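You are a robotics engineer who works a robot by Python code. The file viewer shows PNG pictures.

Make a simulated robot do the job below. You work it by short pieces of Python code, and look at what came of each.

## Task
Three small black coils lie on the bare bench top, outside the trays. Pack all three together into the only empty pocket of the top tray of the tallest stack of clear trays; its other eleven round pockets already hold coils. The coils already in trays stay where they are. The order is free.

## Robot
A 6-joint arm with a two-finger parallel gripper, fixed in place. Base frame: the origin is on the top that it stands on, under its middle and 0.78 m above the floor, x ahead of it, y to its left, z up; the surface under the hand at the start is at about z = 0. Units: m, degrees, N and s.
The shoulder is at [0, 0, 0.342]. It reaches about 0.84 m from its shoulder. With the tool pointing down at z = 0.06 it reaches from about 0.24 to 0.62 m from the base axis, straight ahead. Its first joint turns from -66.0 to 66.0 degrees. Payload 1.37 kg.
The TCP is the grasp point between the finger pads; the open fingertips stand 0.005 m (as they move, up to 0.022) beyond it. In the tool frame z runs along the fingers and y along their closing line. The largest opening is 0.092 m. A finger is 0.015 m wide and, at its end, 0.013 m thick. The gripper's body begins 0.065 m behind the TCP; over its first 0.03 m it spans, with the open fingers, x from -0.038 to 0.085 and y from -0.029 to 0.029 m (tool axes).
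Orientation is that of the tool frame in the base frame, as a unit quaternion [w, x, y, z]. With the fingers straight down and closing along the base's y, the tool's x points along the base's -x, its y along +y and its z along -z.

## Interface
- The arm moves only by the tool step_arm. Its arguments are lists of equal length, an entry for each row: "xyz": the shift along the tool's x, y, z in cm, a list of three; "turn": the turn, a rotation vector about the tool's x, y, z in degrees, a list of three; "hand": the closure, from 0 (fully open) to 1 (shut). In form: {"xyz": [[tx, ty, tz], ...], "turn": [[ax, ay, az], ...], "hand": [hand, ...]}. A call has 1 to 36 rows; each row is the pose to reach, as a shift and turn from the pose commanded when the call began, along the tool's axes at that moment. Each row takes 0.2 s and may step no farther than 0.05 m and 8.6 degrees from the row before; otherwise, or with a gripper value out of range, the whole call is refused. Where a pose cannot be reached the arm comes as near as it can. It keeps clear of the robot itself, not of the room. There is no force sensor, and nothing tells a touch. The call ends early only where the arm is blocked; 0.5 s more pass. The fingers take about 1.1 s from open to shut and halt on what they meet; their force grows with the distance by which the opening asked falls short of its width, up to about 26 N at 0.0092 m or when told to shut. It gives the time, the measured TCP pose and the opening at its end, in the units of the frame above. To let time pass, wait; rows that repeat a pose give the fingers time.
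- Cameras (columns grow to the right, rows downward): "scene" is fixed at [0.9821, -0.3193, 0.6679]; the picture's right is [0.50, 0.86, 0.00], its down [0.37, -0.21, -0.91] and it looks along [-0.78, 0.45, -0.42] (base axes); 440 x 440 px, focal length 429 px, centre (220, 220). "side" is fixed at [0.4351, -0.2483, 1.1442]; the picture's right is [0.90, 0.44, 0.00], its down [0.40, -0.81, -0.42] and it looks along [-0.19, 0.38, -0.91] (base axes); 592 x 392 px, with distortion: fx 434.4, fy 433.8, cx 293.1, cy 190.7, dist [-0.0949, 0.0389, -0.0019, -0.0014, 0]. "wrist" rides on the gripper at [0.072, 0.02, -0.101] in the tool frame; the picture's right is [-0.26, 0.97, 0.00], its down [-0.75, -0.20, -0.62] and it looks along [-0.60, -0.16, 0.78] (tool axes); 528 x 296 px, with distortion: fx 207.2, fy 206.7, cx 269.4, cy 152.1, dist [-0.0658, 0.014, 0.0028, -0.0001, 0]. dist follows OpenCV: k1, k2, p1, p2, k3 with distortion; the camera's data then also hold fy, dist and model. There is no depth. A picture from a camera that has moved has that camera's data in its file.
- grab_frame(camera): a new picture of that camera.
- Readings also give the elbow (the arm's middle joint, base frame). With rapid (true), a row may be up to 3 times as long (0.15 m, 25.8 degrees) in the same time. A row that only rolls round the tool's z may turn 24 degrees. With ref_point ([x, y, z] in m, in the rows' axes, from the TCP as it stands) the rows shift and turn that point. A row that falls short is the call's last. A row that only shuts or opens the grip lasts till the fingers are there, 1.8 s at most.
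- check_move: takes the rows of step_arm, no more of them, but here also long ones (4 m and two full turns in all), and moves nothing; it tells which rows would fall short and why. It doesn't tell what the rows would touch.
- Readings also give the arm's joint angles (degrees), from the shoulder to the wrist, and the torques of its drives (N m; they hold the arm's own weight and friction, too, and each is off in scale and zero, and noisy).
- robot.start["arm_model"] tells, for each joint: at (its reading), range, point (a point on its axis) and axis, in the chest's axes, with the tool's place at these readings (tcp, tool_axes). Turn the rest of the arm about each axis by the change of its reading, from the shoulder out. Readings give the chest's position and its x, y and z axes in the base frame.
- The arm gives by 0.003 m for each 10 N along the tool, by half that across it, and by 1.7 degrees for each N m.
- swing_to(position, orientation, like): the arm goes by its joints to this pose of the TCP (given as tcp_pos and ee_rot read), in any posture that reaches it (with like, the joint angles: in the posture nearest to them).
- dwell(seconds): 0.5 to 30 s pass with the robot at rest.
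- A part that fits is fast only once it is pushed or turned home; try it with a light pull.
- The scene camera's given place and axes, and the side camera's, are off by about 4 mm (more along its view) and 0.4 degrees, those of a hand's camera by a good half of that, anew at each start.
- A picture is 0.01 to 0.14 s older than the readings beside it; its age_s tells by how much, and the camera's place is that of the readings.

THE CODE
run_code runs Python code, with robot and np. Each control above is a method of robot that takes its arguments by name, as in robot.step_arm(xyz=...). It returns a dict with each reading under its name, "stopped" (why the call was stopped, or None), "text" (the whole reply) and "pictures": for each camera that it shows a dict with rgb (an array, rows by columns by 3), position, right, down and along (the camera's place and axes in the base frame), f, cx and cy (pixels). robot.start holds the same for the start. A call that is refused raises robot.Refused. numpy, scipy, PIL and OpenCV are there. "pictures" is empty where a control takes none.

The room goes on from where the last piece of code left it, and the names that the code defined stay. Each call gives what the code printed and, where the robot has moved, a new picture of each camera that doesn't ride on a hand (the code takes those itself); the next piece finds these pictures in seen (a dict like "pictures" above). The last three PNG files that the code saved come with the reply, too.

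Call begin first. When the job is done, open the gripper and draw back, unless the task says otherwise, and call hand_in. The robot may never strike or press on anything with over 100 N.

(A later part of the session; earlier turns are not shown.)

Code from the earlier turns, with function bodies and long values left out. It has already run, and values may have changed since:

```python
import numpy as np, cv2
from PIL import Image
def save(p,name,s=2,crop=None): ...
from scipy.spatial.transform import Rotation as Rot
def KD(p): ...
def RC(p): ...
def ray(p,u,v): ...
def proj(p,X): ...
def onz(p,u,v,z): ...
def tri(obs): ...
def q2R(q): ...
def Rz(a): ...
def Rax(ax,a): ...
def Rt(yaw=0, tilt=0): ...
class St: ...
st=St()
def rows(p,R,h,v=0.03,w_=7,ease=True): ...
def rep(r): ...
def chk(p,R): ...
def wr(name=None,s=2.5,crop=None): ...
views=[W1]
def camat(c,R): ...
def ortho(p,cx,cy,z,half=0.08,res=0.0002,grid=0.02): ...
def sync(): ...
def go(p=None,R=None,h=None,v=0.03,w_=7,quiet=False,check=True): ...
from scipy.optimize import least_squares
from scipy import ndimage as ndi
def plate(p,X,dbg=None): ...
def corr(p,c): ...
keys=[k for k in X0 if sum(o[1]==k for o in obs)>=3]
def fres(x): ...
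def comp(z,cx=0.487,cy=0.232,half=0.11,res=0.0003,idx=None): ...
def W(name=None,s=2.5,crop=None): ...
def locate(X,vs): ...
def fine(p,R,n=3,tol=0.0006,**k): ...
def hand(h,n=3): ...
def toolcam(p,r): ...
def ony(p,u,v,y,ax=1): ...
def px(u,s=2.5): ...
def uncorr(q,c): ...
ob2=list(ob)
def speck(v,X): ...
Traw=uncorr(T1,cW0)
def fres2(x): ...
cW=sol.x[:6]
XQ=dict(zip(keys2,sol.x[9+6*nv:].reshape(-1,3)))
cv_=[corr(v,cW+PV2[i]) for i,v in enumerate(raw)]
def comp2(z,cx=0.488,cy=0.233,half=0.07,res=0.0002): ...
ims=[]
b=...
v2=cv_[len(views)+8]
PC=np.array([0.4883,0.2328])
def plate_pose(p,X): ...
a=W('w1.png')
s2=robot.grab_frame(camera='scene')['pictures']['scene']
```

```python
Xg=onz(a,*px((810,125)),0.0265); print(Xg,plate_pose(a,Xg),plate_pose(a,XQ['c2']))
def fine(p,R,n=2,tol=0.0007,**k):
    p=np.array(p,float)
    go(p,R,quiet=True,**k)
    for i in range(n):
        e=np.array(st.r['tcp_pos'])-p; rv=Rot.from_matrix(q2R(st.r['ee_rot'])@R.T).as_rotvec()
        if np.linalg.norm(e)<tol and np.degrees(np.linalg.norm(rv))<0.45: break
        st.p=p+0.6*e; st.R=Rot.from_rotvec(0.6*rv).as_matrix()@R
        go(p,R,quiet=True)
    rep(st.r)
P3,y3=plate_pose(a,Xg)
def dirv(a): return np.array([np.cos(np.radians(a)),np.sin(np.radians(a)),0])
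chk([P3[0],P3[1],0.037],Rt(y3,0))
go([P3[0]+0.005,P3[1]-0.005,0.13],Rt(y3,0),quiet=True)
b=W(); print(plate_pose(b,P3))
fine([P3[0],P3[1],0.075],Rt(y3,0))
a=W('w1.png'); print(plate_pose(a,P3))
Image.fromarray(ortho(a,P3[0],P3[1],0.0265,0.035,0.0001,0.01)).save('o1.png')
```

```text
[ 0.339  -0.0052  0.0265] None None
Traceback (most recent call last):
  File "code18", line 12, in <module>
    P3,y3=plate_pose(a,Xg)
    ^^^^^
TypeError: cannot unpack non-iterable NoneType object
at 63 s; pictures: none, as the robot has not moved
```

```python
# template from two close, near-vertical views (canonical: tab toward +row, long axis along columns)
def patch(p,X,ang,half=0.022,res=0.0002):
    n=int(2*half/res); s=(np.arange(n)+.5)*res-half
    A,B=np.meshgrid(s,s,indexing='ij'); ca,sa=np.cos(np.radians(ang)),np.sin(np.radians(ang))
    P=np.stack([X[0]+A*ca-B*sa,X[1]+A*sa+B*ca,np.full_like(A,X[2])],-1)
    c=(P-p['position'])@RC(p).T
    K,D=KD(p); x=c[...,0]/c[...,2]; y=c[...,1]/c[...,2]; r2=x*x+y*y; f=1+D[0]*r2+D[1]*r2*r2
    xd=x*f+2*D[2]*x*y+D[3]*(r2+2*x*x); yd=y*f+D[2]*(r2+2*y*y)+2*D[3]*x*y
    U=K[0,0]*xd+K[0,2]; V=K[1,1]*yd+K[1,2]
    return ndi.map_coordinates(p['rgb'].astype(float).mean(2),[V,U],order=1),A,B
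t1,A_,B_=patch(cv_[19],XQ['c3'],21.5); t2,_,_=patch(cv_[16],XQ['c2'],212); t3,_,_=patch(cv_[17],XQ['c2'],212); t4,_,_=patch(cv_[18],XQ['c3'],21.5)
Image.fromarray(cv2.resize(np.hstack([t1,t2,t3,t4]).astype(np.uint8),None,fx=2,fy=2)).save('o1.png')
TM=(t1+t2)/2; MK=(np.abs(A_+0.001)/0.0125)**2.5+(np.abs(B_)/0.0135)**2.5<1
from scipy.optimize import minimize
def coil(p,X,ang,search=True):
    X=np.array(X,float)
    def cost(x):
        g,_,_=patch(p,[X[0]+x[0]*1e-3,X[1]+x[1]*1e-3,X[2]],ang+x[2]*3,res=0.0004)
        return -np.corrcoef(g[MK2],TM2[MK2])[0,1]
    x0=[0,0,0]
    if search: x0=min(([i,j,k] for i in range(-4,5,2) for j in range(-4,5,2) for k in (-4,0,4)),key=cost)
    r=minimize(cost,x0,method='Nelder-Mead',options=dict(initial_simplex=np.array(x0)+np.vstack([np.zeros(3),np.eye(3)]),xatol=0.02,fatol=1e-5))
    return X+[r.x[0]*1e-3,r.x[1]*1e-3,0],ang+r.x[2]*3,-r.fun
TM2=cv2.resize(TM,(110,110),interpolation=cv2.INTER_AREA); MK2=cv2.resize(MK.astype(np.uint8),(110,110))>0
print(coil(a,Xg,21),coil(a,XQ['c2'],212))
```

```text
Traceback (most recent call last):
  File "code19", line 26, in <module>
    print(coil(a,Xg,21),coil(a,XQ['c2'],212))
          ~~~~^^^^^^^^^
  File "code19", line 22, in coil
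    if search: x0=min(([i,j,k] for i in range(-4,5,2) for j in range(-4,5,2) for k in (-4,0,4)),key=cost)
                  ~~~^^^^^^^^^^^^^^^^^^^^^^^^^^^^^^^^^^^^^^^^^^^^^^^^^^^^^^^^^^^^^^^^^^^^^^^^^^^^^^^^^^^^
  File "code19", line 20, in cost
    return -np.corrcoef(g[MK2],TM2[MK2])[0,1]
                        ~^^^^^
IndexError: boolean index did not match indexed array along axis 0; size of axis is 109 but size of corresponding boolean axis is 110
at 63 s; pictures: o1.png
```

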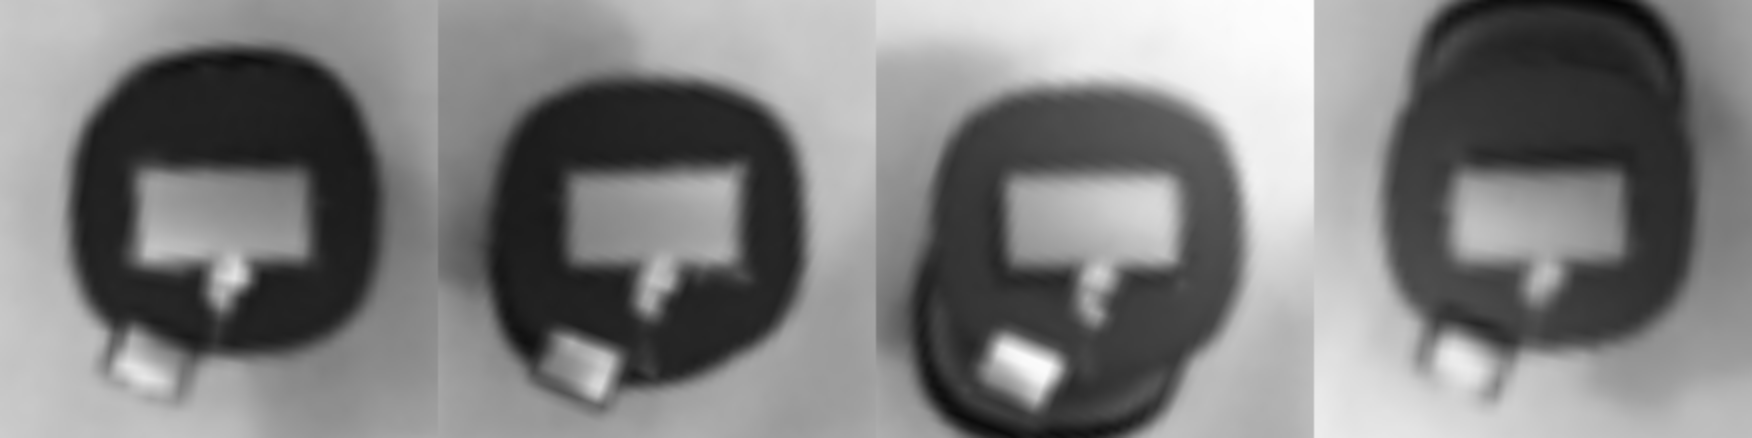

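```python
u1,A2,B2=patch(cv_[19],XQ['c3'],21.5,res=0.0004); u2,_,_=patch(cv_[16],XQ['c2'],212,res=0.0004)
TM2=(u1+u2)/2; MK2=(np.abs(A2+0.0005)/0.0115)**2.5+(np.abs(B2)/0.0135)**2.5<1
print(coil(a,Xg,21),coil(a,XQ['c2'],212))
P3,y3,_=coil(a,Xg,21)
def dirv(a): return np.array([np.cos(np.radians(a)),np.sin(np.radians(a)),0])
chk([P3[0],P3[1],0.037],Rt(y3,0))
go([P3[0]+0.005,P3[1]-0.01,0.13],Rt(y3,0),quiet=True)
b=W(); print(coil(b,P3,y3))
fine([P3[0],P3[1],0.075],Rt(y3,0))
a=W('w1.png'); print(coil(a,P3,y3))
```

```text
(array([ 0.3392, -0.0049,  0.0265]), np.float64(25.762172862814005), np.float64(0.9879072564582295)) (array([ 0.3326, -0.12  ,  0.026 ]), np.float64(209.20210944528455), np.float64(0.9728820703381981))
every row is in reach
(array([ 0.3377, -0.005 ,  0.0265]), np.float64(26.710949268346095), np.float64(0.9816959676939685))
t 66.9 tcp [0.3378, -0.0066, 0.0741] err mm [-1.4 -1.7 -0.9] rot err [0.11 0.03 0.  ] open 0.0505 stopped None 
   q [1.0, 50.0, 0.0, 127.0, 5.0, 3.0, -31.8] tq [0.15, -8.6, 0.07, -1.11, 0.05, 0.06, -0.02]
(array([ 0.3369, -0.0047,  0.0265]), np.float64(25.896051244923896), np.float64(0.9552946014826975))
at 67 s; pictures: scene, side, w1.png
```

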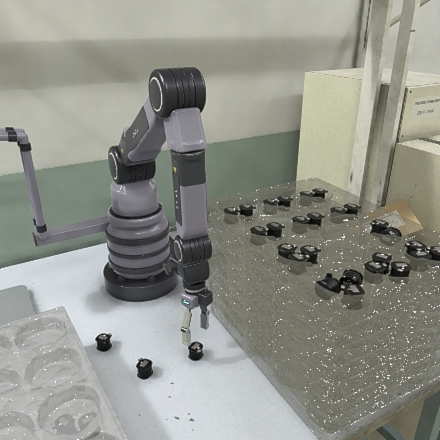

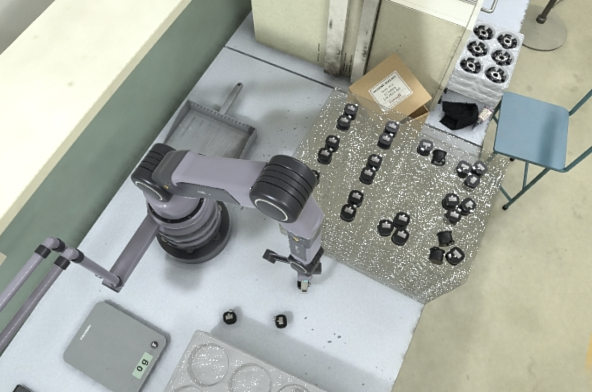

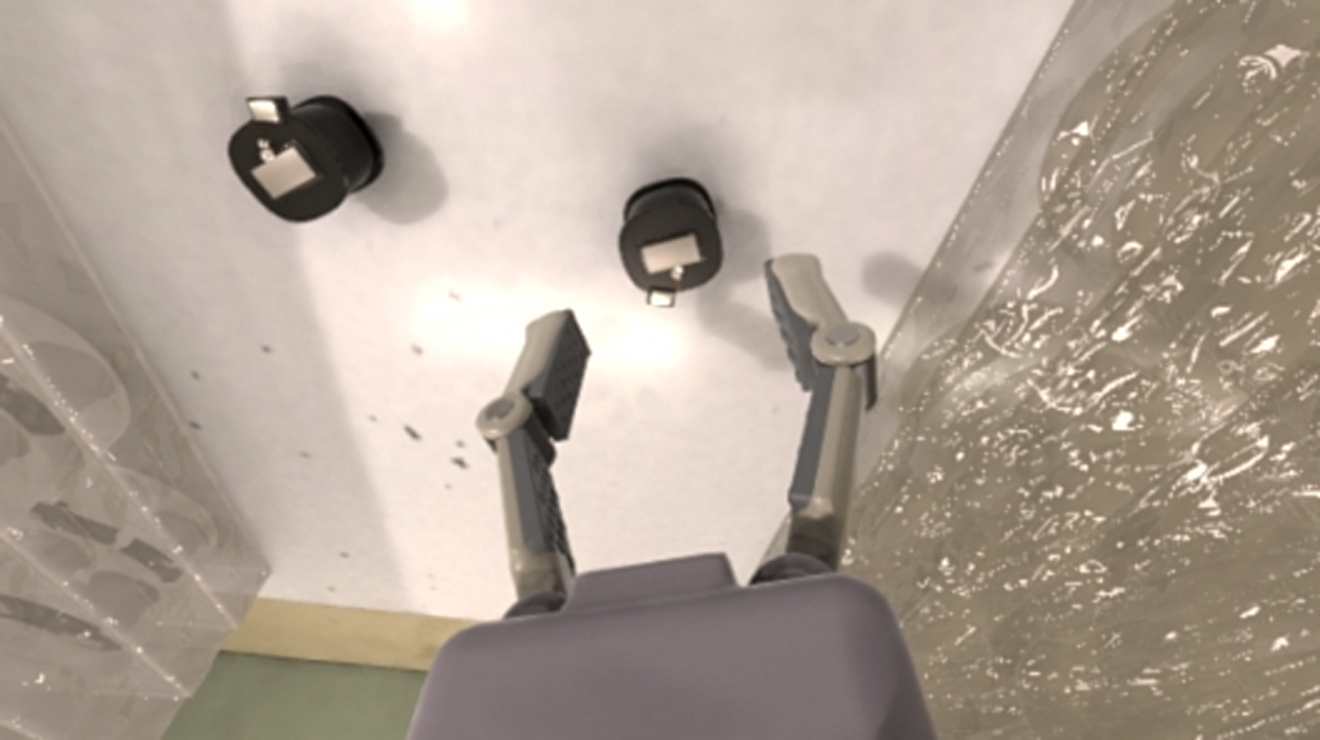

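```python
print('stack edge',onz(a,*px((950,250)),0),onz(a,*px((1070,10)),0))
Pa,_,_=coil(a,P3,y3); Pb,_,_=coil(b,P3,y3)
print(tri([(a,*proj(a,Pa)[0]),(b,*proj(b,Pb)[0])]))
G=np.array([0.3378,-0.0047,0])-0.001*dirv(26)
go([G[0],G[1],0.055],Rt(26,0),v=0.012)
c=W(); Pc,_,_=coil(c,P3,y3); print(Pc)
fine([G[0],G[1],0.037],Rt(26,0),v=0.008,n=1)
d=W('w1.png',6,(190,70,370,200)); Pd,yd,q=coil(d,P3,y3); print(Pd,yd,q)
print(tri([(a,*proj(a,Pa)[0]),(b,*proj(b,Pb)[0]),(c,*proj(c,Pc)[0]),(d,*proj(d,Pd)[0])]))
s2=robot.grab_frame(camera='scene')['pictures']['scene']
save(s2,'b.png',10,(160,310,240,380))
```

```text
stack edge [0.3269 0.0983 0.    ] [0.2506 0.0961 0.    ]
(array([ 0.3393, -0.0043,  0.0213]), [np.float64(7.693566821561922e-05), np.float64(7.693566821561492e-05)])
t 68.1 tcp [0.3373, -0.0067, 0.0543] err mm [ 0.4 -1.6 -0.7] rot err [-0.16  0.2  -0.23] open 0.0505 stopped None 
   q [1.2, 53.7, 0.0, 126.3, 10.1, 0.1, -37.4] tq [0.0, -8.97, 0.05, -0.88, -0.01, -0.04, 0.01]
[ 0.3377 -0.0041  0.0265]
t 69.8 tcp [0.3353, -0.0064, 0.0357] err mm [-1.6 -1.3 -1.3] rot err [-0.03  0.11  0.13] open 0.0505 stopped None 
   q [1.1, 56.8, 0.0, 125.5, 0.3, -2.2, -27.5] tq [-0.38, -9.14, 0.12, -0.67, -0.06, -0.04, 0.07]
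[ 0.3369 -0.0043  0.0265] 24.901992004360128 0.8481076463521535
(array([ 0.3379, -0.0044,  0.0253]), [np.float64(0.00043929132972539615), np.float64(0.00046400793688468583), np.float64(0.0005798015987157632), np.float64(0.0002751836872679705)])
at 70 s; pictures: scene, side, w1.png, b.png
```

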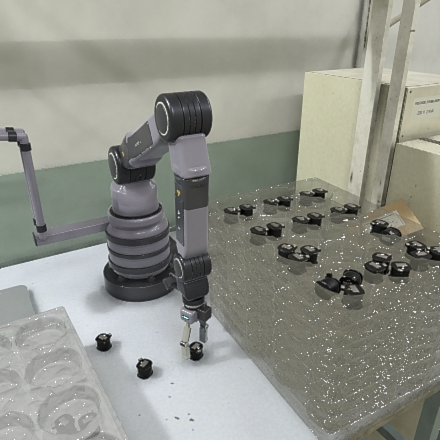

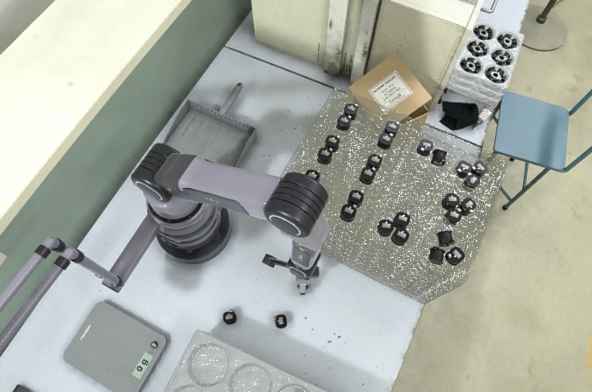

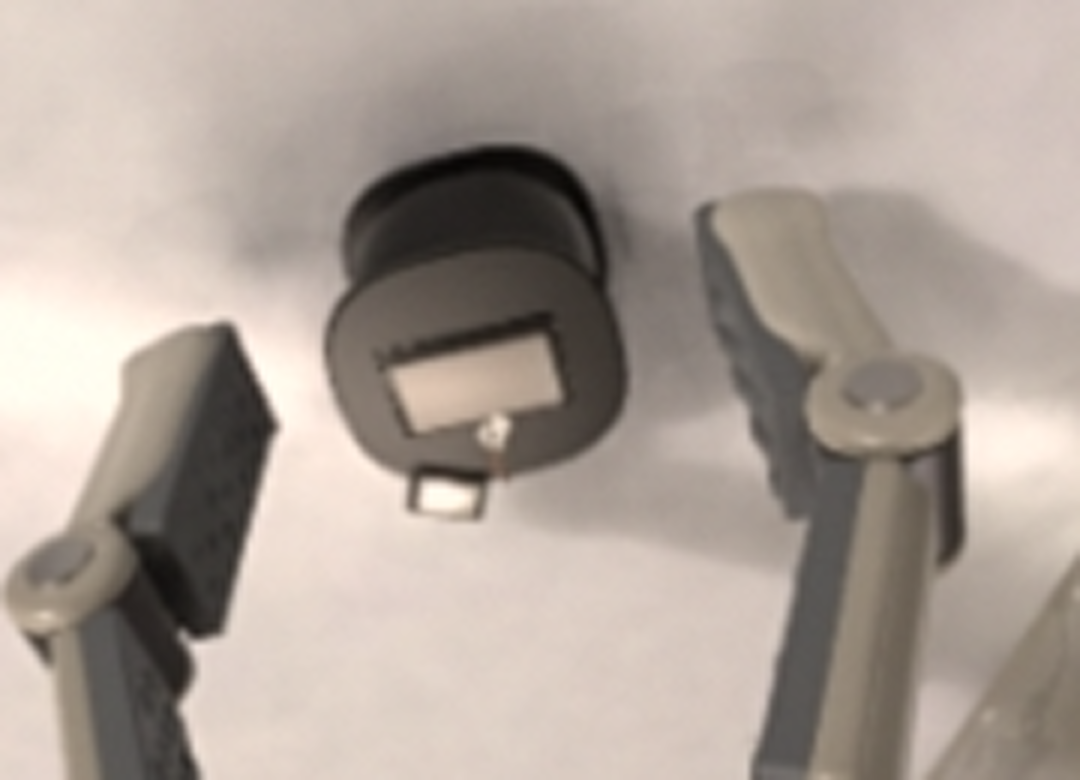

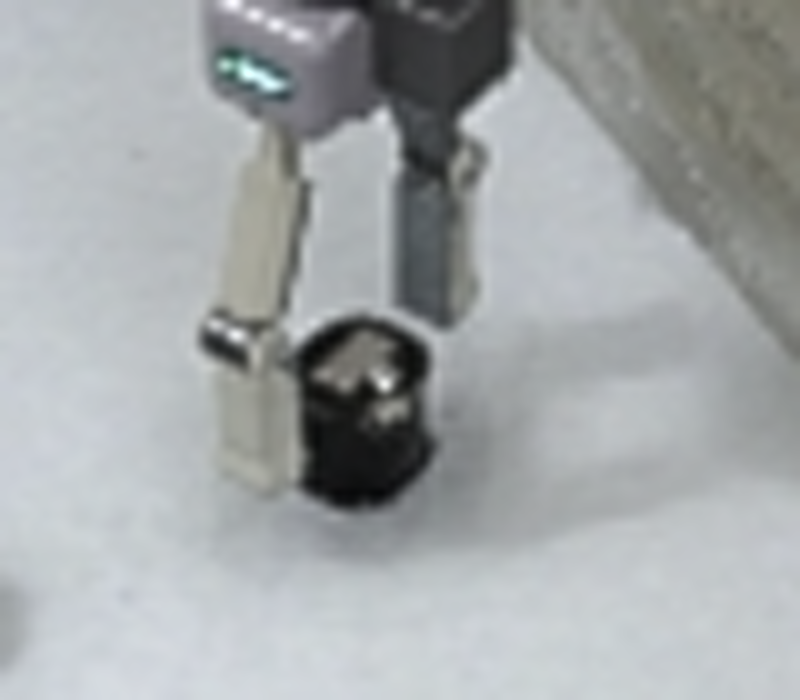

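```python
def nudge(d):
    p=st.p.copy(); go(p+np.array(d),quiet=True); st.p=p; rep(st.r)
nudge(0.0018*dirv(26)+0.0005*dirv(116))
def grip(op,n=3): return hand(1-op/0.092,n)
grip(0.036,2)
grip(0.024,4)
g3=st.r
d=W('w1.png',6,(190,70,370,200))
def inhand(d,r,ang,z=0.0255):
    P,y,q=coil(d,[r['tcp_pos'][0],r['tcp_pos'][1],z],ang); return P,y,q,q2R(r['ee_rot']).T@(P-r['tcp_pos'])
print(inhand(d,g3,26))
go(st.p+[0,0,0.03],v=0.01)
e=W('w2.png',6,(190,70,370,200))
print(inhand(e,st.r,26,0.0255+st.r['tcp_pos'][2]-g3['tcp_pos'][2]))
s2=robot.grab_frame(camera='scene')['pictures']['scene']
save(s2,'b.png',10,(160,300,240,370))
```

```text
t 70.3 tcp [0.3359, -0.0046, 0.0354] err mm [-1.   0.5 -1.6] rot err [0.11 0.03 0.02] open 0.0505 stopped None 
   q [0.8, 56.8, 0.0, 125.3, -1.0, -2.0, -25.8] tq [-0.49, -9.04, 0.16, -0.9, -0.06, 0.01, 0.03]
t 71.1 tcp [0.3359, -0.0046, 0.0354] err mm [-1.   0.5 -1.6] rot err [0.11 0.03 0.02] open 0.0356 stopped None 
   q [0.8, 56.8, 0.0, 125.3, -1.0, -2.0, -25.8] tq [-0.13, -9.34, -0.03, -0.65, -0.02, -0.02, -0.01]
t 72.5 tcp [0.3359, -0.0046, 0.0355] err mm [-1.   0.5 -1.5] rot err [0.11 0.03 0.02] open 0.0319 stopped None 
   q [0.8, 56.8, 0.0, 125.4, -1.1, -2.0, -25.7] tq [-0.19, -9.11, 0.14, -0.78, 0.01, -0.01, 0.01]
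(array([ 0.3369, -0.0032,  0.0255]), np.float64(25.760336008254395), np.float64(0.8844018406606436), array([-0.0015,  0.0008,  0.01  ]))
t 74.0 tcp [0.3388, -0.0045, 0.0666] err mm [ 1.9  0.6 -0.4] rot err [-0.03  0.11  0.02] open 0.0319 stopped None 
   q [0.8, 51.5, 0.0, 127.0, 0.0, 1.6, -26.8] tq [0.01, -9.11, 0.14, -0.92, 0.05, 0.05, -0.01]
(array([ 0.3365, -0.0044,  0.0566]), np.float64(25.787259469358137), np.float64(0.8822769330031587), array([0.002 , 0.0012, 0.01  ]))
at 74 s; pictures: scene, side, w1.png, w2.png, b.png
```

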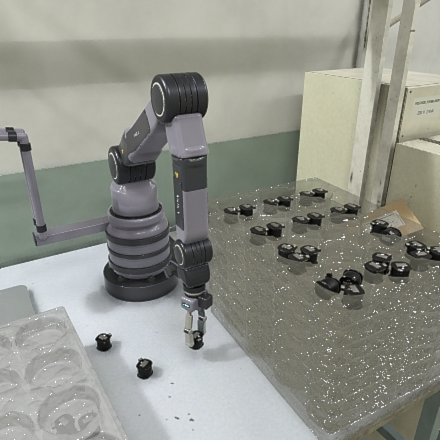

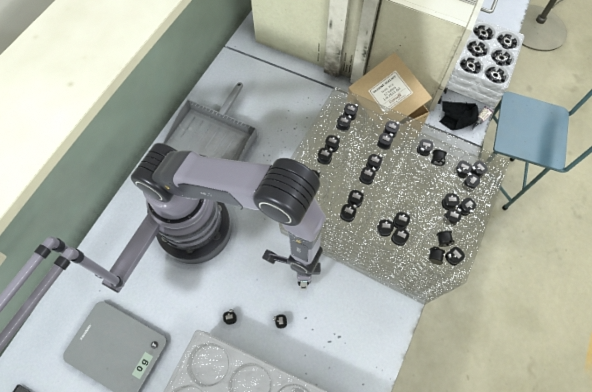

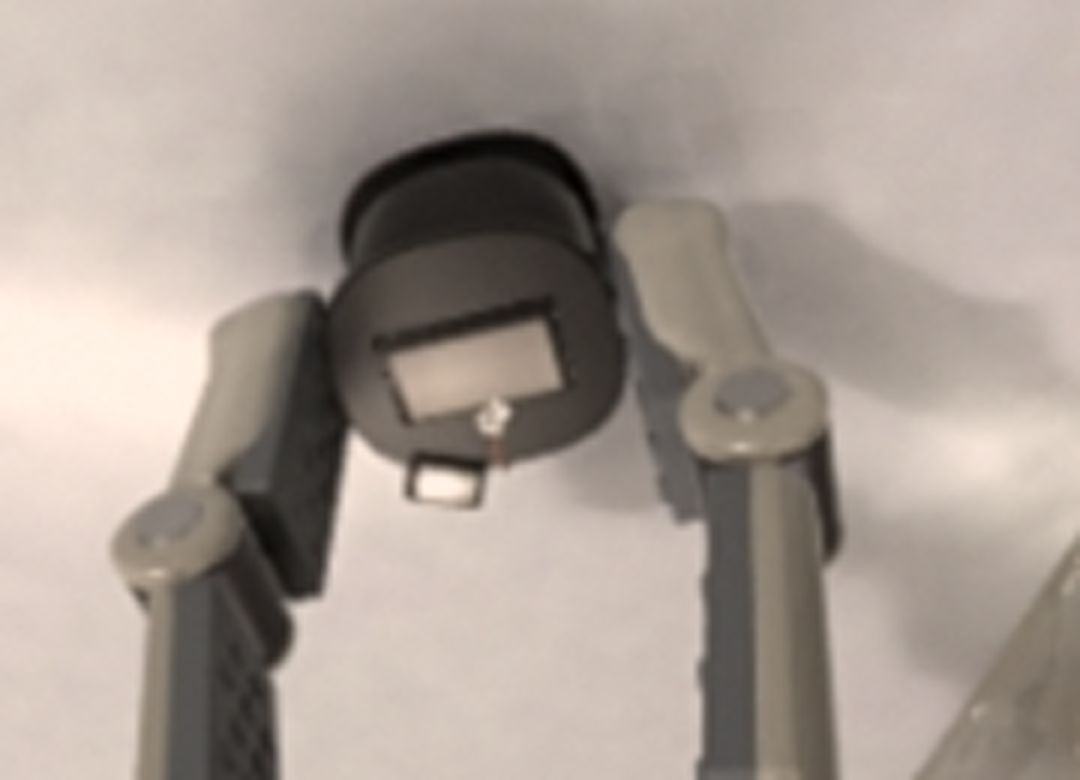

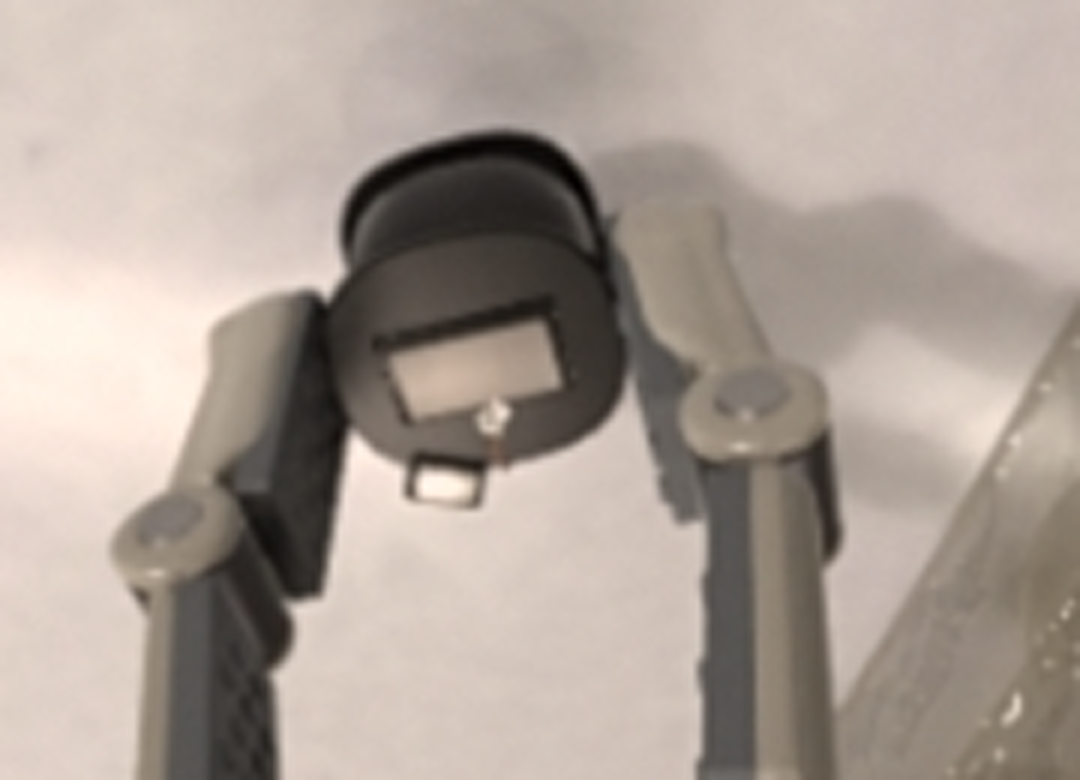

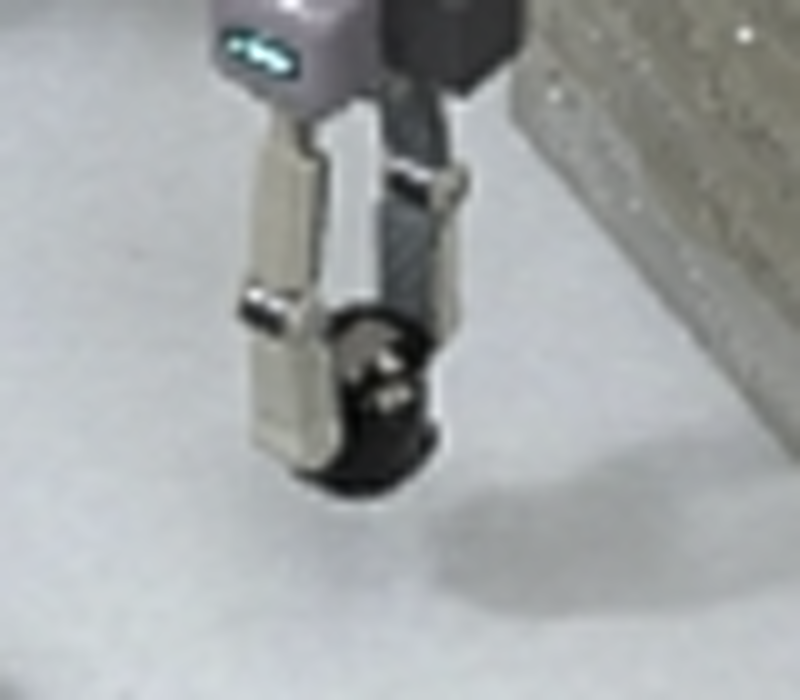

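```python
print(Traw['position'],toolcam(uncorr(d,cW),g3)['position'],toolcam(uncorr(e,cW),st.r)['position'])
def settle(t=0.5):
    st.r=robot.dwell(seconds=t); return st.r
rep(settle()); e=W(); print(toolcam(uncorr(e,cW),st.r)['position'])
rep(settle()); e=W(); print(toolcam(uncorr(e,cW),st.r)['position'])
print(inhand(e,st.r,26,0.0255+st.r['tcp_pos'][2]-g3['tcp_pos'][2]))
```

```text
[ 0.0714  0.018  -0.1007] [ 0.0714  0.0193 -0.1017] [ 0.0752  0.0192 -0.101 ]
t 74.5 tcp [0.3388, -0.0046, 0.0664] err mm [ 1.9  0.5 -0.6] rot err [-0.03  0.11  0.02] open 0.0319 stopped None 
   q [0.8, 51.5, 0.0, 127.0, 0.0, 1.6, -26.8] tq [-0.07, -8.69, -0.12, -0.97, -0.01, -0.02, 0.04]
[ 0.0752  0.0193 -0.101 ]
t 75.0 tcp [0.3388, -0.0046, 0.0663] err mm [ 1.9  0.5 -0.7] rot err [-0.03  0.11  0.02] open 0.0319 stopped None 
   q [0.8, 51.5, 0.0, 127.0, 0.0, 1.6, -26.8] tq [-0.3, -9.18, 0.07, -0.99, 0.0, -0.03, 0.0]
[ 0.0752  0.0193 -0.1011]
(array([ 0.3365, -0.0044,  0.0563]), np.float64(25.71870132949016), np.float64(0.8818085853666048), array([0.0019, 0.0012, 0.01  ]))
at 75 s; pictures: scene, side
```

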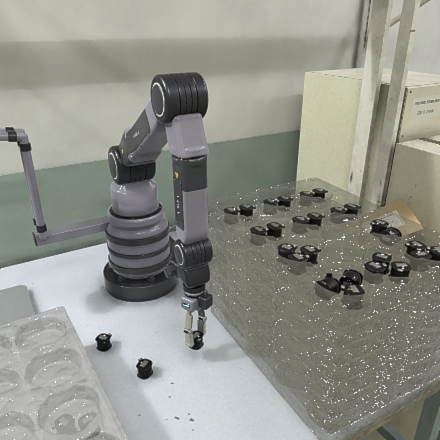

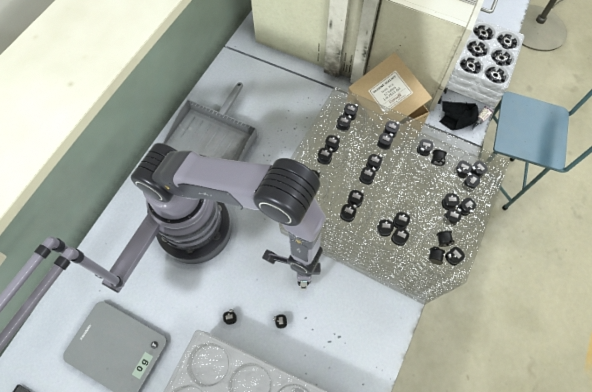

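```python
AM=robot.start['arm_model']
def fk(q):
    T=np.eye(4)
    for j in range(7):
        ax=np.array(AM['axis'][j],float)
        if np.linalg.norm(ax)<.5: continue
        M=np.eye(4); M[:3,:3]=Rax(ax,q[j]-AM['at'][j]); pt=np.array(AM['point'][j]); M[:3,3]=pt-M[:3,:3]@pt; T=T@M
    return T[:3,:3]@np.array(AM['tcp'])+T[:3,3]+[0,0,0.342], T[:3,:3]@np.array(AM['tool_axes']).T
LOG=[]
def log():
    p=wr(); T=toolcam(p,st.r); f,Rf=fk(st.r['joint angles'])
    LOG.append((p,st.r,st.p.copy()))
    print('cam-tcp',T['position'],'cam-fk',Rf.T@(p['position']-f),'cam-cmd',st.R.T@(p['position']-st.p))
    return p
d3=d
log()
go([0.338,-0.02,0.15],Rt(26,0),quiet=True); log()
go([0.35,-0.03,0.28],Rt(26,0),quiet=True); log()
go([0.37,-0.02,0.39],Rt(26,0),quiet=True); log()
go([0.43,0.12,0.39],Rt(26,0),quiet=True); log()
A3=26
t3=np.append(PC,0)+0.021*dirv(A3)
go([t3[0],t3[1],0.39],Rt(A3,0),quiet=True); log()
go([t3[0],t3[1],0.35],Rt(A3,0),v=0.015); p=log(); save(p,'w1.png',2.5)
```

```text
cam-tcp [ 0.0752  0.0193 -0.1011] cam-fk [ 0.0734  0.0185 -0.1009] cam-cmd [ 0.073   0.0189 -0.1006]
cam-tcp [ 0.0725  0.0184 -0.1022] cam-fk [ 0.0719  0.0188 -0.1029] cam-cmd [ 0.0715  0.0197 -0.1034]
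cam-tcp [ 0.0704  0.0194 -0.1004] cam-fk [ 0.0715  0.0193 -0.1009] cam-cmd [ 0.0699  0.0196 -0.1022]
cam-tcp [ 0.0725  0.0186 -0.1017] cam-fk [ 0.0729  0.0195 -0.1022] cam-cmd [ 0.0713  0.02   -0.1025]
cam-tcp [ 0.0706  0.0204 -0.1019] cam-fk [ 0.0717  0.0199 -0.1018] cam-cmd [ 0.0707  0.0222 -0.1016]
cam-tcp [ 0.072   0.0194 -0.1016] cam-fk [ 0.0721  0.0187 -0.1018] cam-cmd [ 0.0713  0.0187 -0.1009]
t 85.1 tcp [0.509, 0.2429, 0.3499] err mm [ 1.8  0.9 -0.1] rot err [0.09 0.14 0.02] open 0.0319 stopped None 
   q [-25.5, 46.5, 0.0, 54.4, 0.1, 79.2, -0.5] tq [-0.11, -10.98, 0.02, -3.88, -0.01, 0.05, -0.01]
cam-tcp [ 0.0731  0.0195 -0.1013] cam-fk [ 0.0721  0.0191 -0.1019] cam-cmd [ 0.0709  0.0192 -0.1014]
at 85 s; pictures: scene, side, w1.png
```

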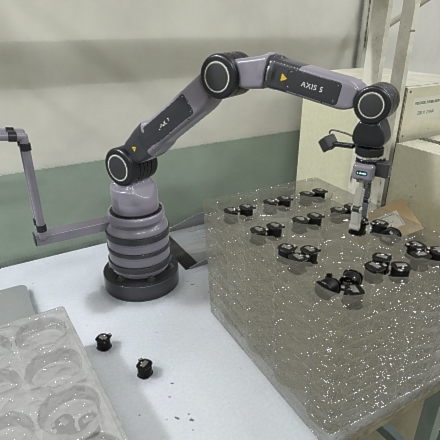

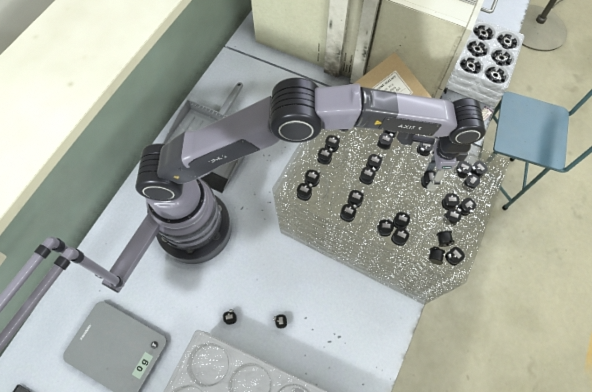

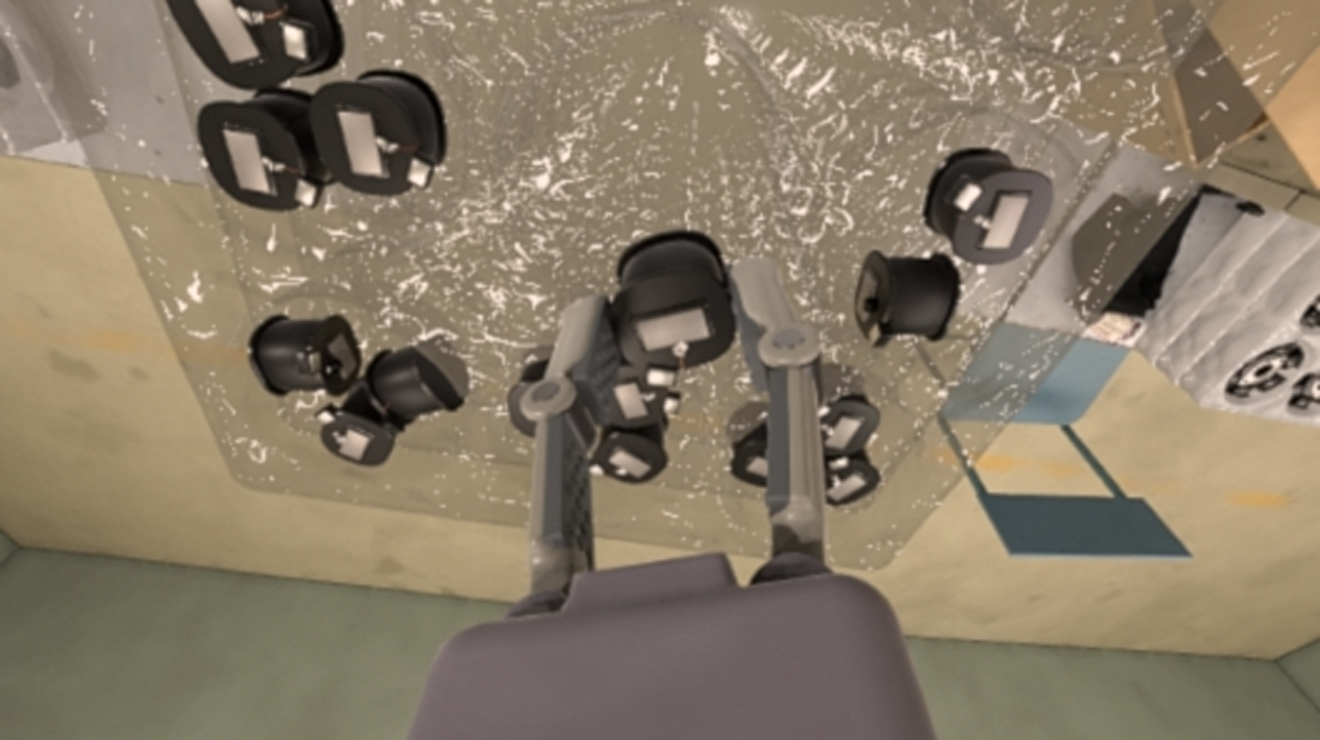

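```python
def refine(p,verbose=True):
    o=[]
    for k in keys:
        X=XQ[k]; u=proj(p,X)[0]
        if (X-p['position'])@p['along']<0.05 or not(0<u[0]<528 and 0<u[1]<296): continue
        uv,_=plate(p,X)
        if uv is not None and np.linalg.norm(uv-u)<5: o.append((k,uv))
    if verbose: print([(k,np.round((onz(p,*uv,XQ[k][2])-XQ[k])[:2]*1000,1)) for k,uv in o])
    if len(o)<2: return p
    f=lambda c: np.concatenate([np.ravel([(proj(corr(p,c),XQ[k])[0]-uv)/0.35 for k,uv in o]),c[:3]/np.radians(0.1),c[3:]/0.0007])
    s=least_squares(f,np.zeros(6),loss='soft_l1',x_scale=0.001)
    return corr(p,s.x)
def incam(p,X): return RC(p)@(np.array(X)-p['position'])
def fromcam(p,c): return p['position']+RC(p).T@c
H3=incam(d3,inhand(d3,g3,26)[0])
def where(H,name=None):
    p=W(name); q=refine(p); X=fromcam(q,H); X0_=fromcam(p,H)
    dd=X[:2]-PC
    print('coil plate',X,'(raw',X0_,') from pocket centre: r %.4f at %.1f deg'%(np.hypot(*dd),np.degrees(np.arctan2(dd[1],dd[0]))),'fk',fk(st.r['joint angles'])[0]); return X,q
X,q=where(H3)
print('grasp fk',fk(g3['joint angles'])[0], 'cam z',d3['position'][2])
th=np.radians(np.arange(0,360,3))
def overlay(q,name,s=4,crop=(150,0,400,200)):
    im=cv2.resize(np.ascontiguousarray(q['rgb']),None,fx=s,fy=s,interpolation=cv2.INTER_CUBIC)
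    for r_,z,col in((0.0455,0.295,(255,0,0)),(0.041,0.268,(0,0,255))):
        for u in proj(q,np.stack([PC[0]+r_*np.cos(th),PC[1]+r_*np.sin(th),z+0*th],1)): cv2.circle(im,tuple(int(a) for a in (u+.5)*s),1,col,-1)
    Image.fromarray(im[crop[1]*s:crop[3]*s,crop[0]*s:crop[2]*s]).save(name)
overlay(q,'o1.png')
```

```text
[('r3b', array([ 0.5, -0.2])), ('r3c', array([ 0.5, -0.1])), ('r3d', array([ 0.5, -0.4])), ('r4a', array([ 0.6, -0.4])), ('r4b', array([ 0.3, -0.4])), ('r4d', array([ 0.4, -0.6])), ('r4e', array([ 0. , -0.9]))]
coil plate [0.5081 0.2441 0.34  ] (raw [0.5087 0.2438 0.3397] ) from pocket centre: r 0.0228 at 29.6 deg fk [0.508  0.2427 0.3493]
grasp fk [ 0.3355 -0.0045  0.0362] cam z 0.1353822522611715
at 85 s; pictures: o1.png
```

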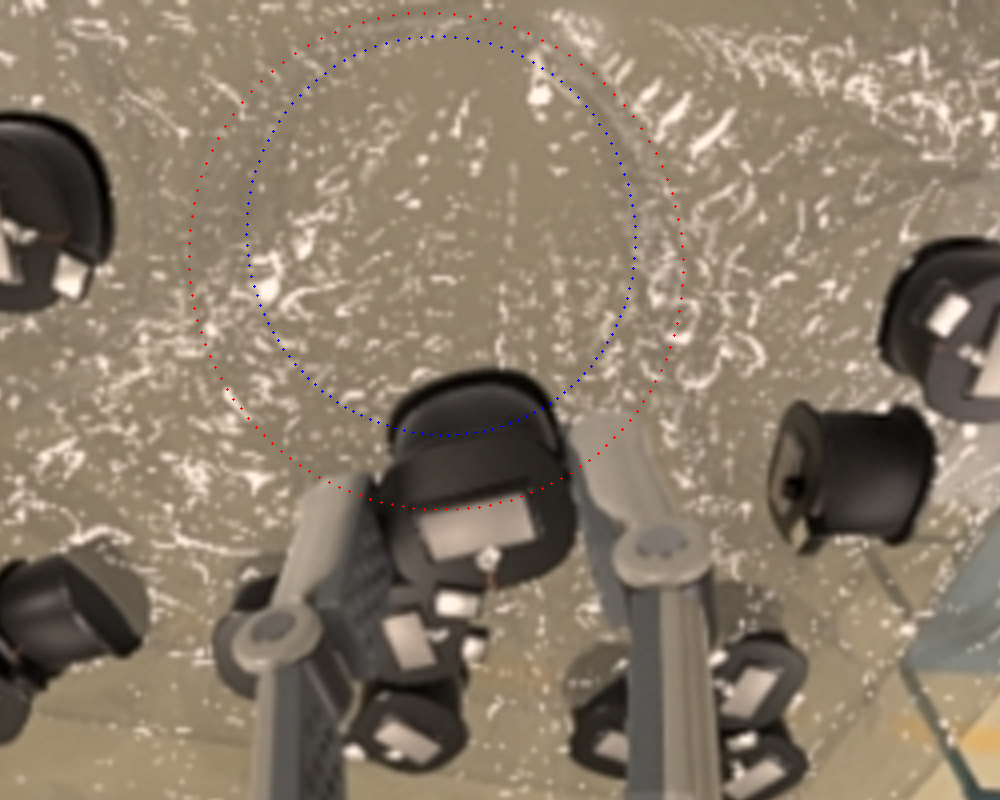

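```python
def toward(X,tgt,z,v=0.008,gain=1.0):
    go(st.p+[gain*(tgt[0]-X[0]),gain*(tgt[1]-X[1]),z-X[2]],v=v)
toward(X,t3,0.326); X,q=where(H3)
toward(X,t3,0.308,v=0.005,gain=0.7); X,q=where(H3)
toward(X,t3,0.299,v=0.004,gain=0.7); X,q=where(H3); overlay(q,'o1.png',4,(120,0,420,220))
save(q,'w1.png',6,(190,70,370,200))
```

```text
t 86.4 tcp [0.5067, 0.2403, 0.3351] err mm [ 0.5  0.3 -0.9] rot err [0.09 0.14 0.02] open 0.0319 stopped None 
   q [-25.4, 46.4, 0.0, 57.4, 0.1, 76.3, -0.7] tq [-0.02, -11.56, -0.11, -3.26, 0.0, -0.06, -0.02]
[('r3b', array([-0.9, -0.2])), ('r3c', array([-0.9,  0. ])), ('r3d', array([-0.6, -0.5])), ('r4a', array([-0.6, -0.6])), ('r4e', array([-1. , -1.2]))]
coil plate [0.5069 0.2419 0.326 ] (raw [0.5064 0.2415 0.3256] ) from pocket centre: r 0.0207 at 25.9 deg fk [0.5067 0.2409 0.3356]
t 87.9 tcp [0.5069, 0.242, 0.3175] err mm [ 0.5  1.9 -0.5] rot err [0.09 0.14 0.02] open 0.0319 stopped None 
   q [-25.4, 47.1, 0.0, 59.8, 0.1, 73.1, -0.7] tq [-0.39, -11.45, -0.02, -3.33, 0.01, -0.04, -0.01]
[('r3b', array([-0.4,  0.9])), ('r3c', array([-0.5,  1.4])), ('r3d', array([ 0.1, -0.1])), ('r4a', array([-0.3,  0.2])), ('r4d', array([-0.3, -0.3])), ('r4e', array([-0.8, -0.8]))]
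coil plate [0.5072 0.2418 0.3072] (raw [0.5074 0.2421 0.3065] ) from pocket centre: r 0.0210 at 25.3 deg fk [0.5072 0.2412 0.317 ]
t 89.0 tcp [0.5065, 0.2408, 0.3104] err mm [0.2 0.6 0.6] rot err [0.09 0.14 0.02] open 0.0319 stopped None 
   q [-25.3, 47.4, 0.0, 60.8, 0.1, 71.9, -0.7] tq [-0.63, -11.17, 0.03, -3.84, 0.02, 0.0, 0.06]
[('r3b', array([-0.4,  2.3])), ('r3c', array([-0.5,  2.8])), ('r3d', array([-0.1,  1.3])), ('r4a', array([-0.2,  1.7])), ('r4d', array([-0.3,  1. ])), ('r4e', array([-0.8,  0.5]))]
coil plate [0.5075 0.2412 0.3   ] (raw [0.5076 0.2429 0.2993] ) from pocket centre: r 0.0210 at 23.7 deg fk [0.5072 0.2401 0.3092]
at 89 s; pictures: scene, side, o1.png, w1.png
```

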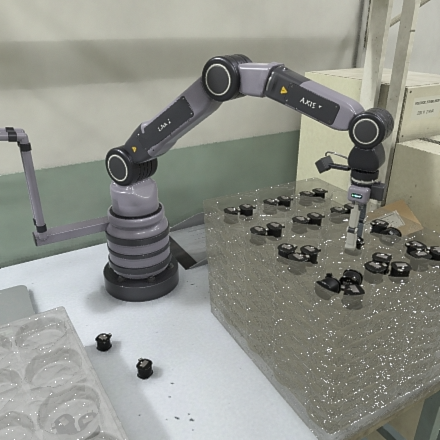

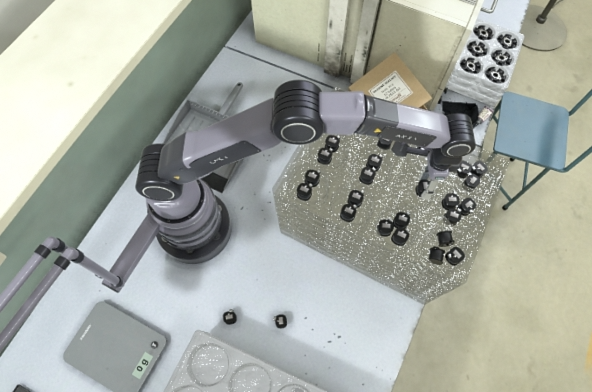

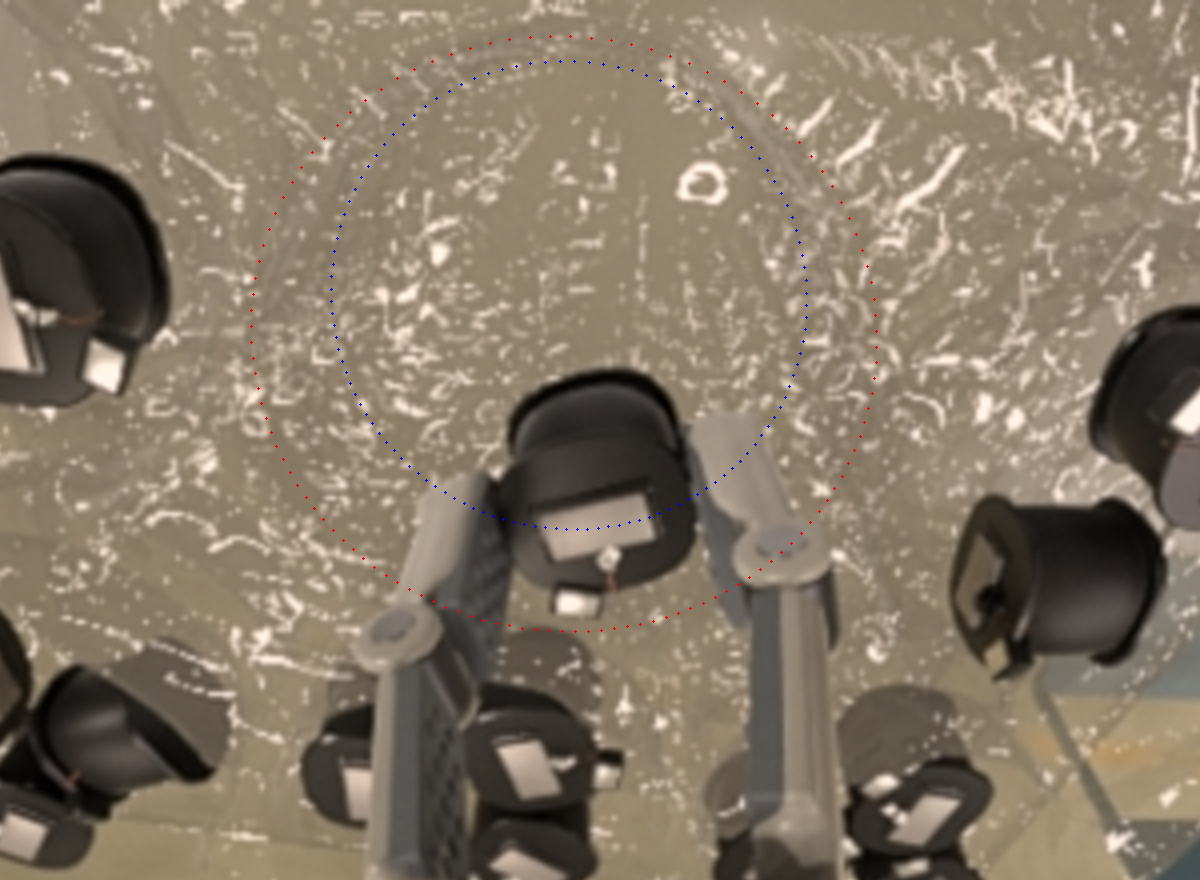

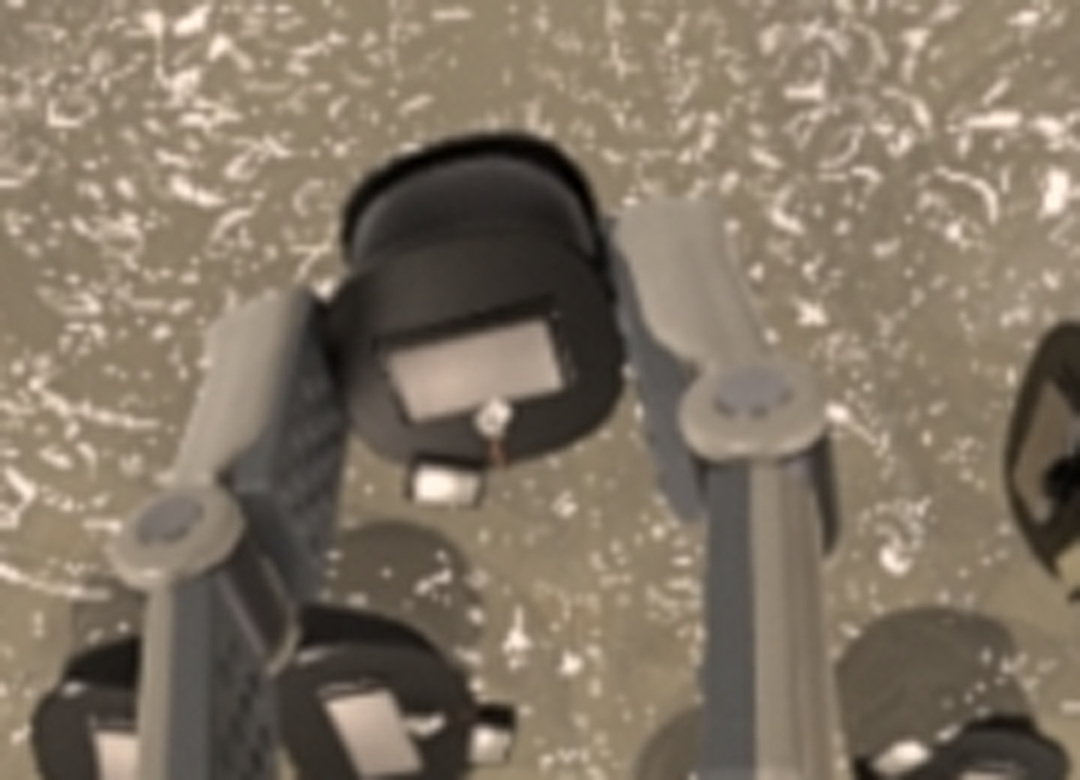

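```python
def tq(n=3):
    return np.mean([settle()['joint torques'] for _ in range(n)],0)
T0=tq(); print(T0)
for i in range(5):
    go(st.p+[0,0,-0.0015],quiet=True); T=tq(2); X,q=where(H3); print('   cmd z',st.p[2],'dT',T-T0)
    if T[1]-T0[1]>0.8 or X[2]<0.2935: break
save(q,'w1.png',6,(190,70,370,200))
```

```text
[ -0.0933 -11.5733  -0.0167  -3.5667  -0.0067  -0.0067   0.0033]
[('r3b', array([-0.7,  1.7])), ('r3c', array([-0.8,  2.3])), ('r3d', array([-0.1, -0.1])), ('r4a', array([-0.6,  0.6])), ('r4d', array([-0.4, -0.2])), ('r4e', array([-0.8, -1. ]))]
coil plate [0.5075 0.2416 0.2983] (raw [0.5077 0.2424 0.2973] ) from pocket centre: r 0.0211 at 24.7 deg fk [0.507  0.2411 0.3077]
   cmd z 0.30834249044611545 dT [-0.1267  0.0083 -0.0033 -0.1683  0.0017  0.0067  0.0167]
[('r3b', array([-0.2,  0.6])), ('r3c', array([-0.2,  0.9])), ('r3d', array([0.1, 0.3])), ('r4a', array([0.6, 0.4])), ('r4b', array([0. , 0.5])), ('r4d', array([0.5, 0.2]))]
coil plate [0.5075 0.2416 0.2969] (raw [0.5076 0.242  0.2967] ) from pocket centre: r 0.0211 at 24.5 deg fk [0.5071 0.2412 0.3063]
   cmd z 0.30684249044611545 dT [-0.1267  0.0583  0.1517  0.1967 -0.0033 -0.0333  0.0117]
[('r3b', array([-0.9,  1.7])), ('r3c', array([-1. ,  2.4])), ('r3d', array([-0.7,  0.1])), ('r4a', array([-0.9,  0.9])), ('r4d', array([-0.9,  0.1]))]
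coil plate [0.5076 0.2415 0.2958] (raw [0.5073 0.2424 0.2949] ) from pocket centre: r 0.0211 at 24.3 deg fk [0.5069 0.2411 0.3053]
   cmd z 0.30534249044611544 dT [-0.1767  0.1283  0.1017  0.1217  0.0017 -0.0133 -0.0133]
[('r3b', array([-0.9,  1.7])), ('r3c', array([-1. ,  2.4])), ('r3d', array([-0.7,  0.1])), ('r4a', array([-0.9,  0.9])), ('r4d', array([-0.9,  0.2]))]
coil plate [0.5075 0.2415 0.2958] (raw [0.5073 0.2425 0.2948] ) from pocket centre: r 0.0211 at 24.3 deg fk [0.5072 0.2412 0.3053]
   cmd z 0.30384249044611544 dT [-0.1817  1.9333 -0.0133  0.6817  0.0067 -0.1083  0.0017]
at 96 s; pictures: scene, side, w1.png
```

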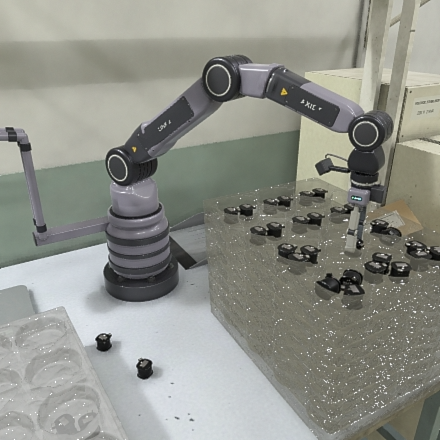

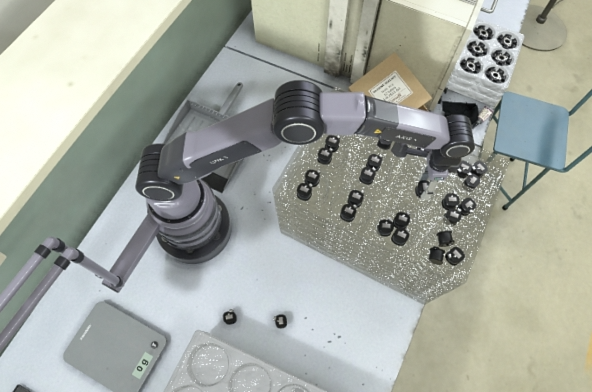

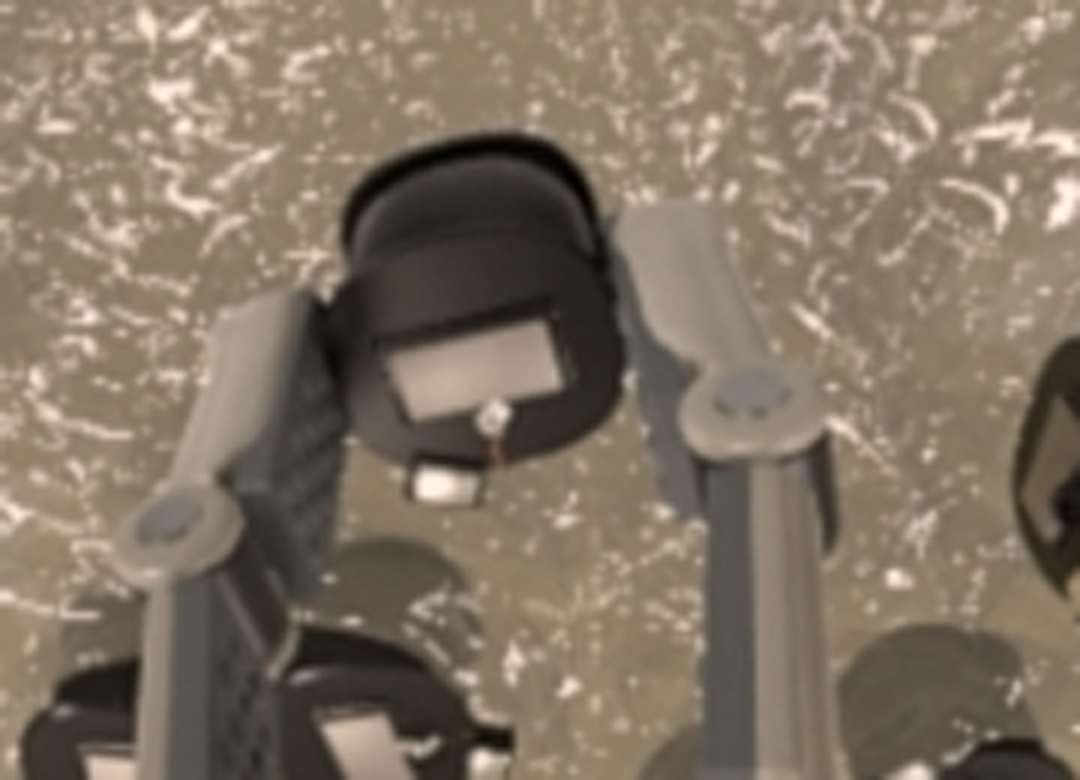

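```python
go(st.p+[0,0,0.001],quiet=True)
grip(0.0365,4)
a=W('w1.png',6,(190,70,370,200))
go(st.p+[0,0,0.025],v=0.006)
go([0.49,0.225,0.375],Rt(20,10))
a=refine(W('w2.png')); R3=coil(a,[0.5075,0.2415,0.2955],26); print(R3)
```

```text
t 98.0 tcp [0.5073, 0.2391, 0.3037] err mm [ 1.  -1.1 -1.1] rot err [0.09 0.14 0.02] open 0.0372 stopped None 
   q [-25.4, 47.6, 0.0, 61.3, 0.1, 71.1, -0.7] tq [-0.35, -11.5, -0.2, -3.53, 0.03, 0.0, -0.01]
t 99.6 tcp [0.5075, 0.2403, 0.3296] err mm [ 1.2  0.1 -0.2] rot err [0.11 0.03 0.13] open 0.0372 stopped None 
   q [-25.4, 46.6, 0.0, 58.3, 0.1, 75.0, -0.7] tq [-0.04, -11.67, -0.04, -3.14, 0.0, -0.06, -0.05]
t 100.8 tcp [0.4911, 0.226, 0.3745] err mm [ 1.1  1.  -0.5] rot err [ 0.03 -0.09  0.  ] open 0.0372 stopped None 
   q [-24.5, 49.0, 0.0, 44.8, 0.7, 96.2, 4.5] tq [-0.15, -10.86, 0.18, -3.83, -0.02, 0.14, 0.0]
[('r3a', array([1., 0.])), ('r3b', array([ 0.8, -0.3])), ('r3c', array([1., 0.])), ('r3d', array([ 0.9, -1.3])), ('r4a', array([ 0.5, -1. ])), ('r4b', array([ 0.4, -1. ])), ('r4c', array([ 0.3, -0.7])), ('r4e', array([ 0.3, -1.4]))]
(array([0.5079, 0.2415, 0.2955]), np.float64(27.431561777296064), np.float64(0.9363463154248839))
at 101 s; pictures: scene, side, w1.png, w2.png
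```

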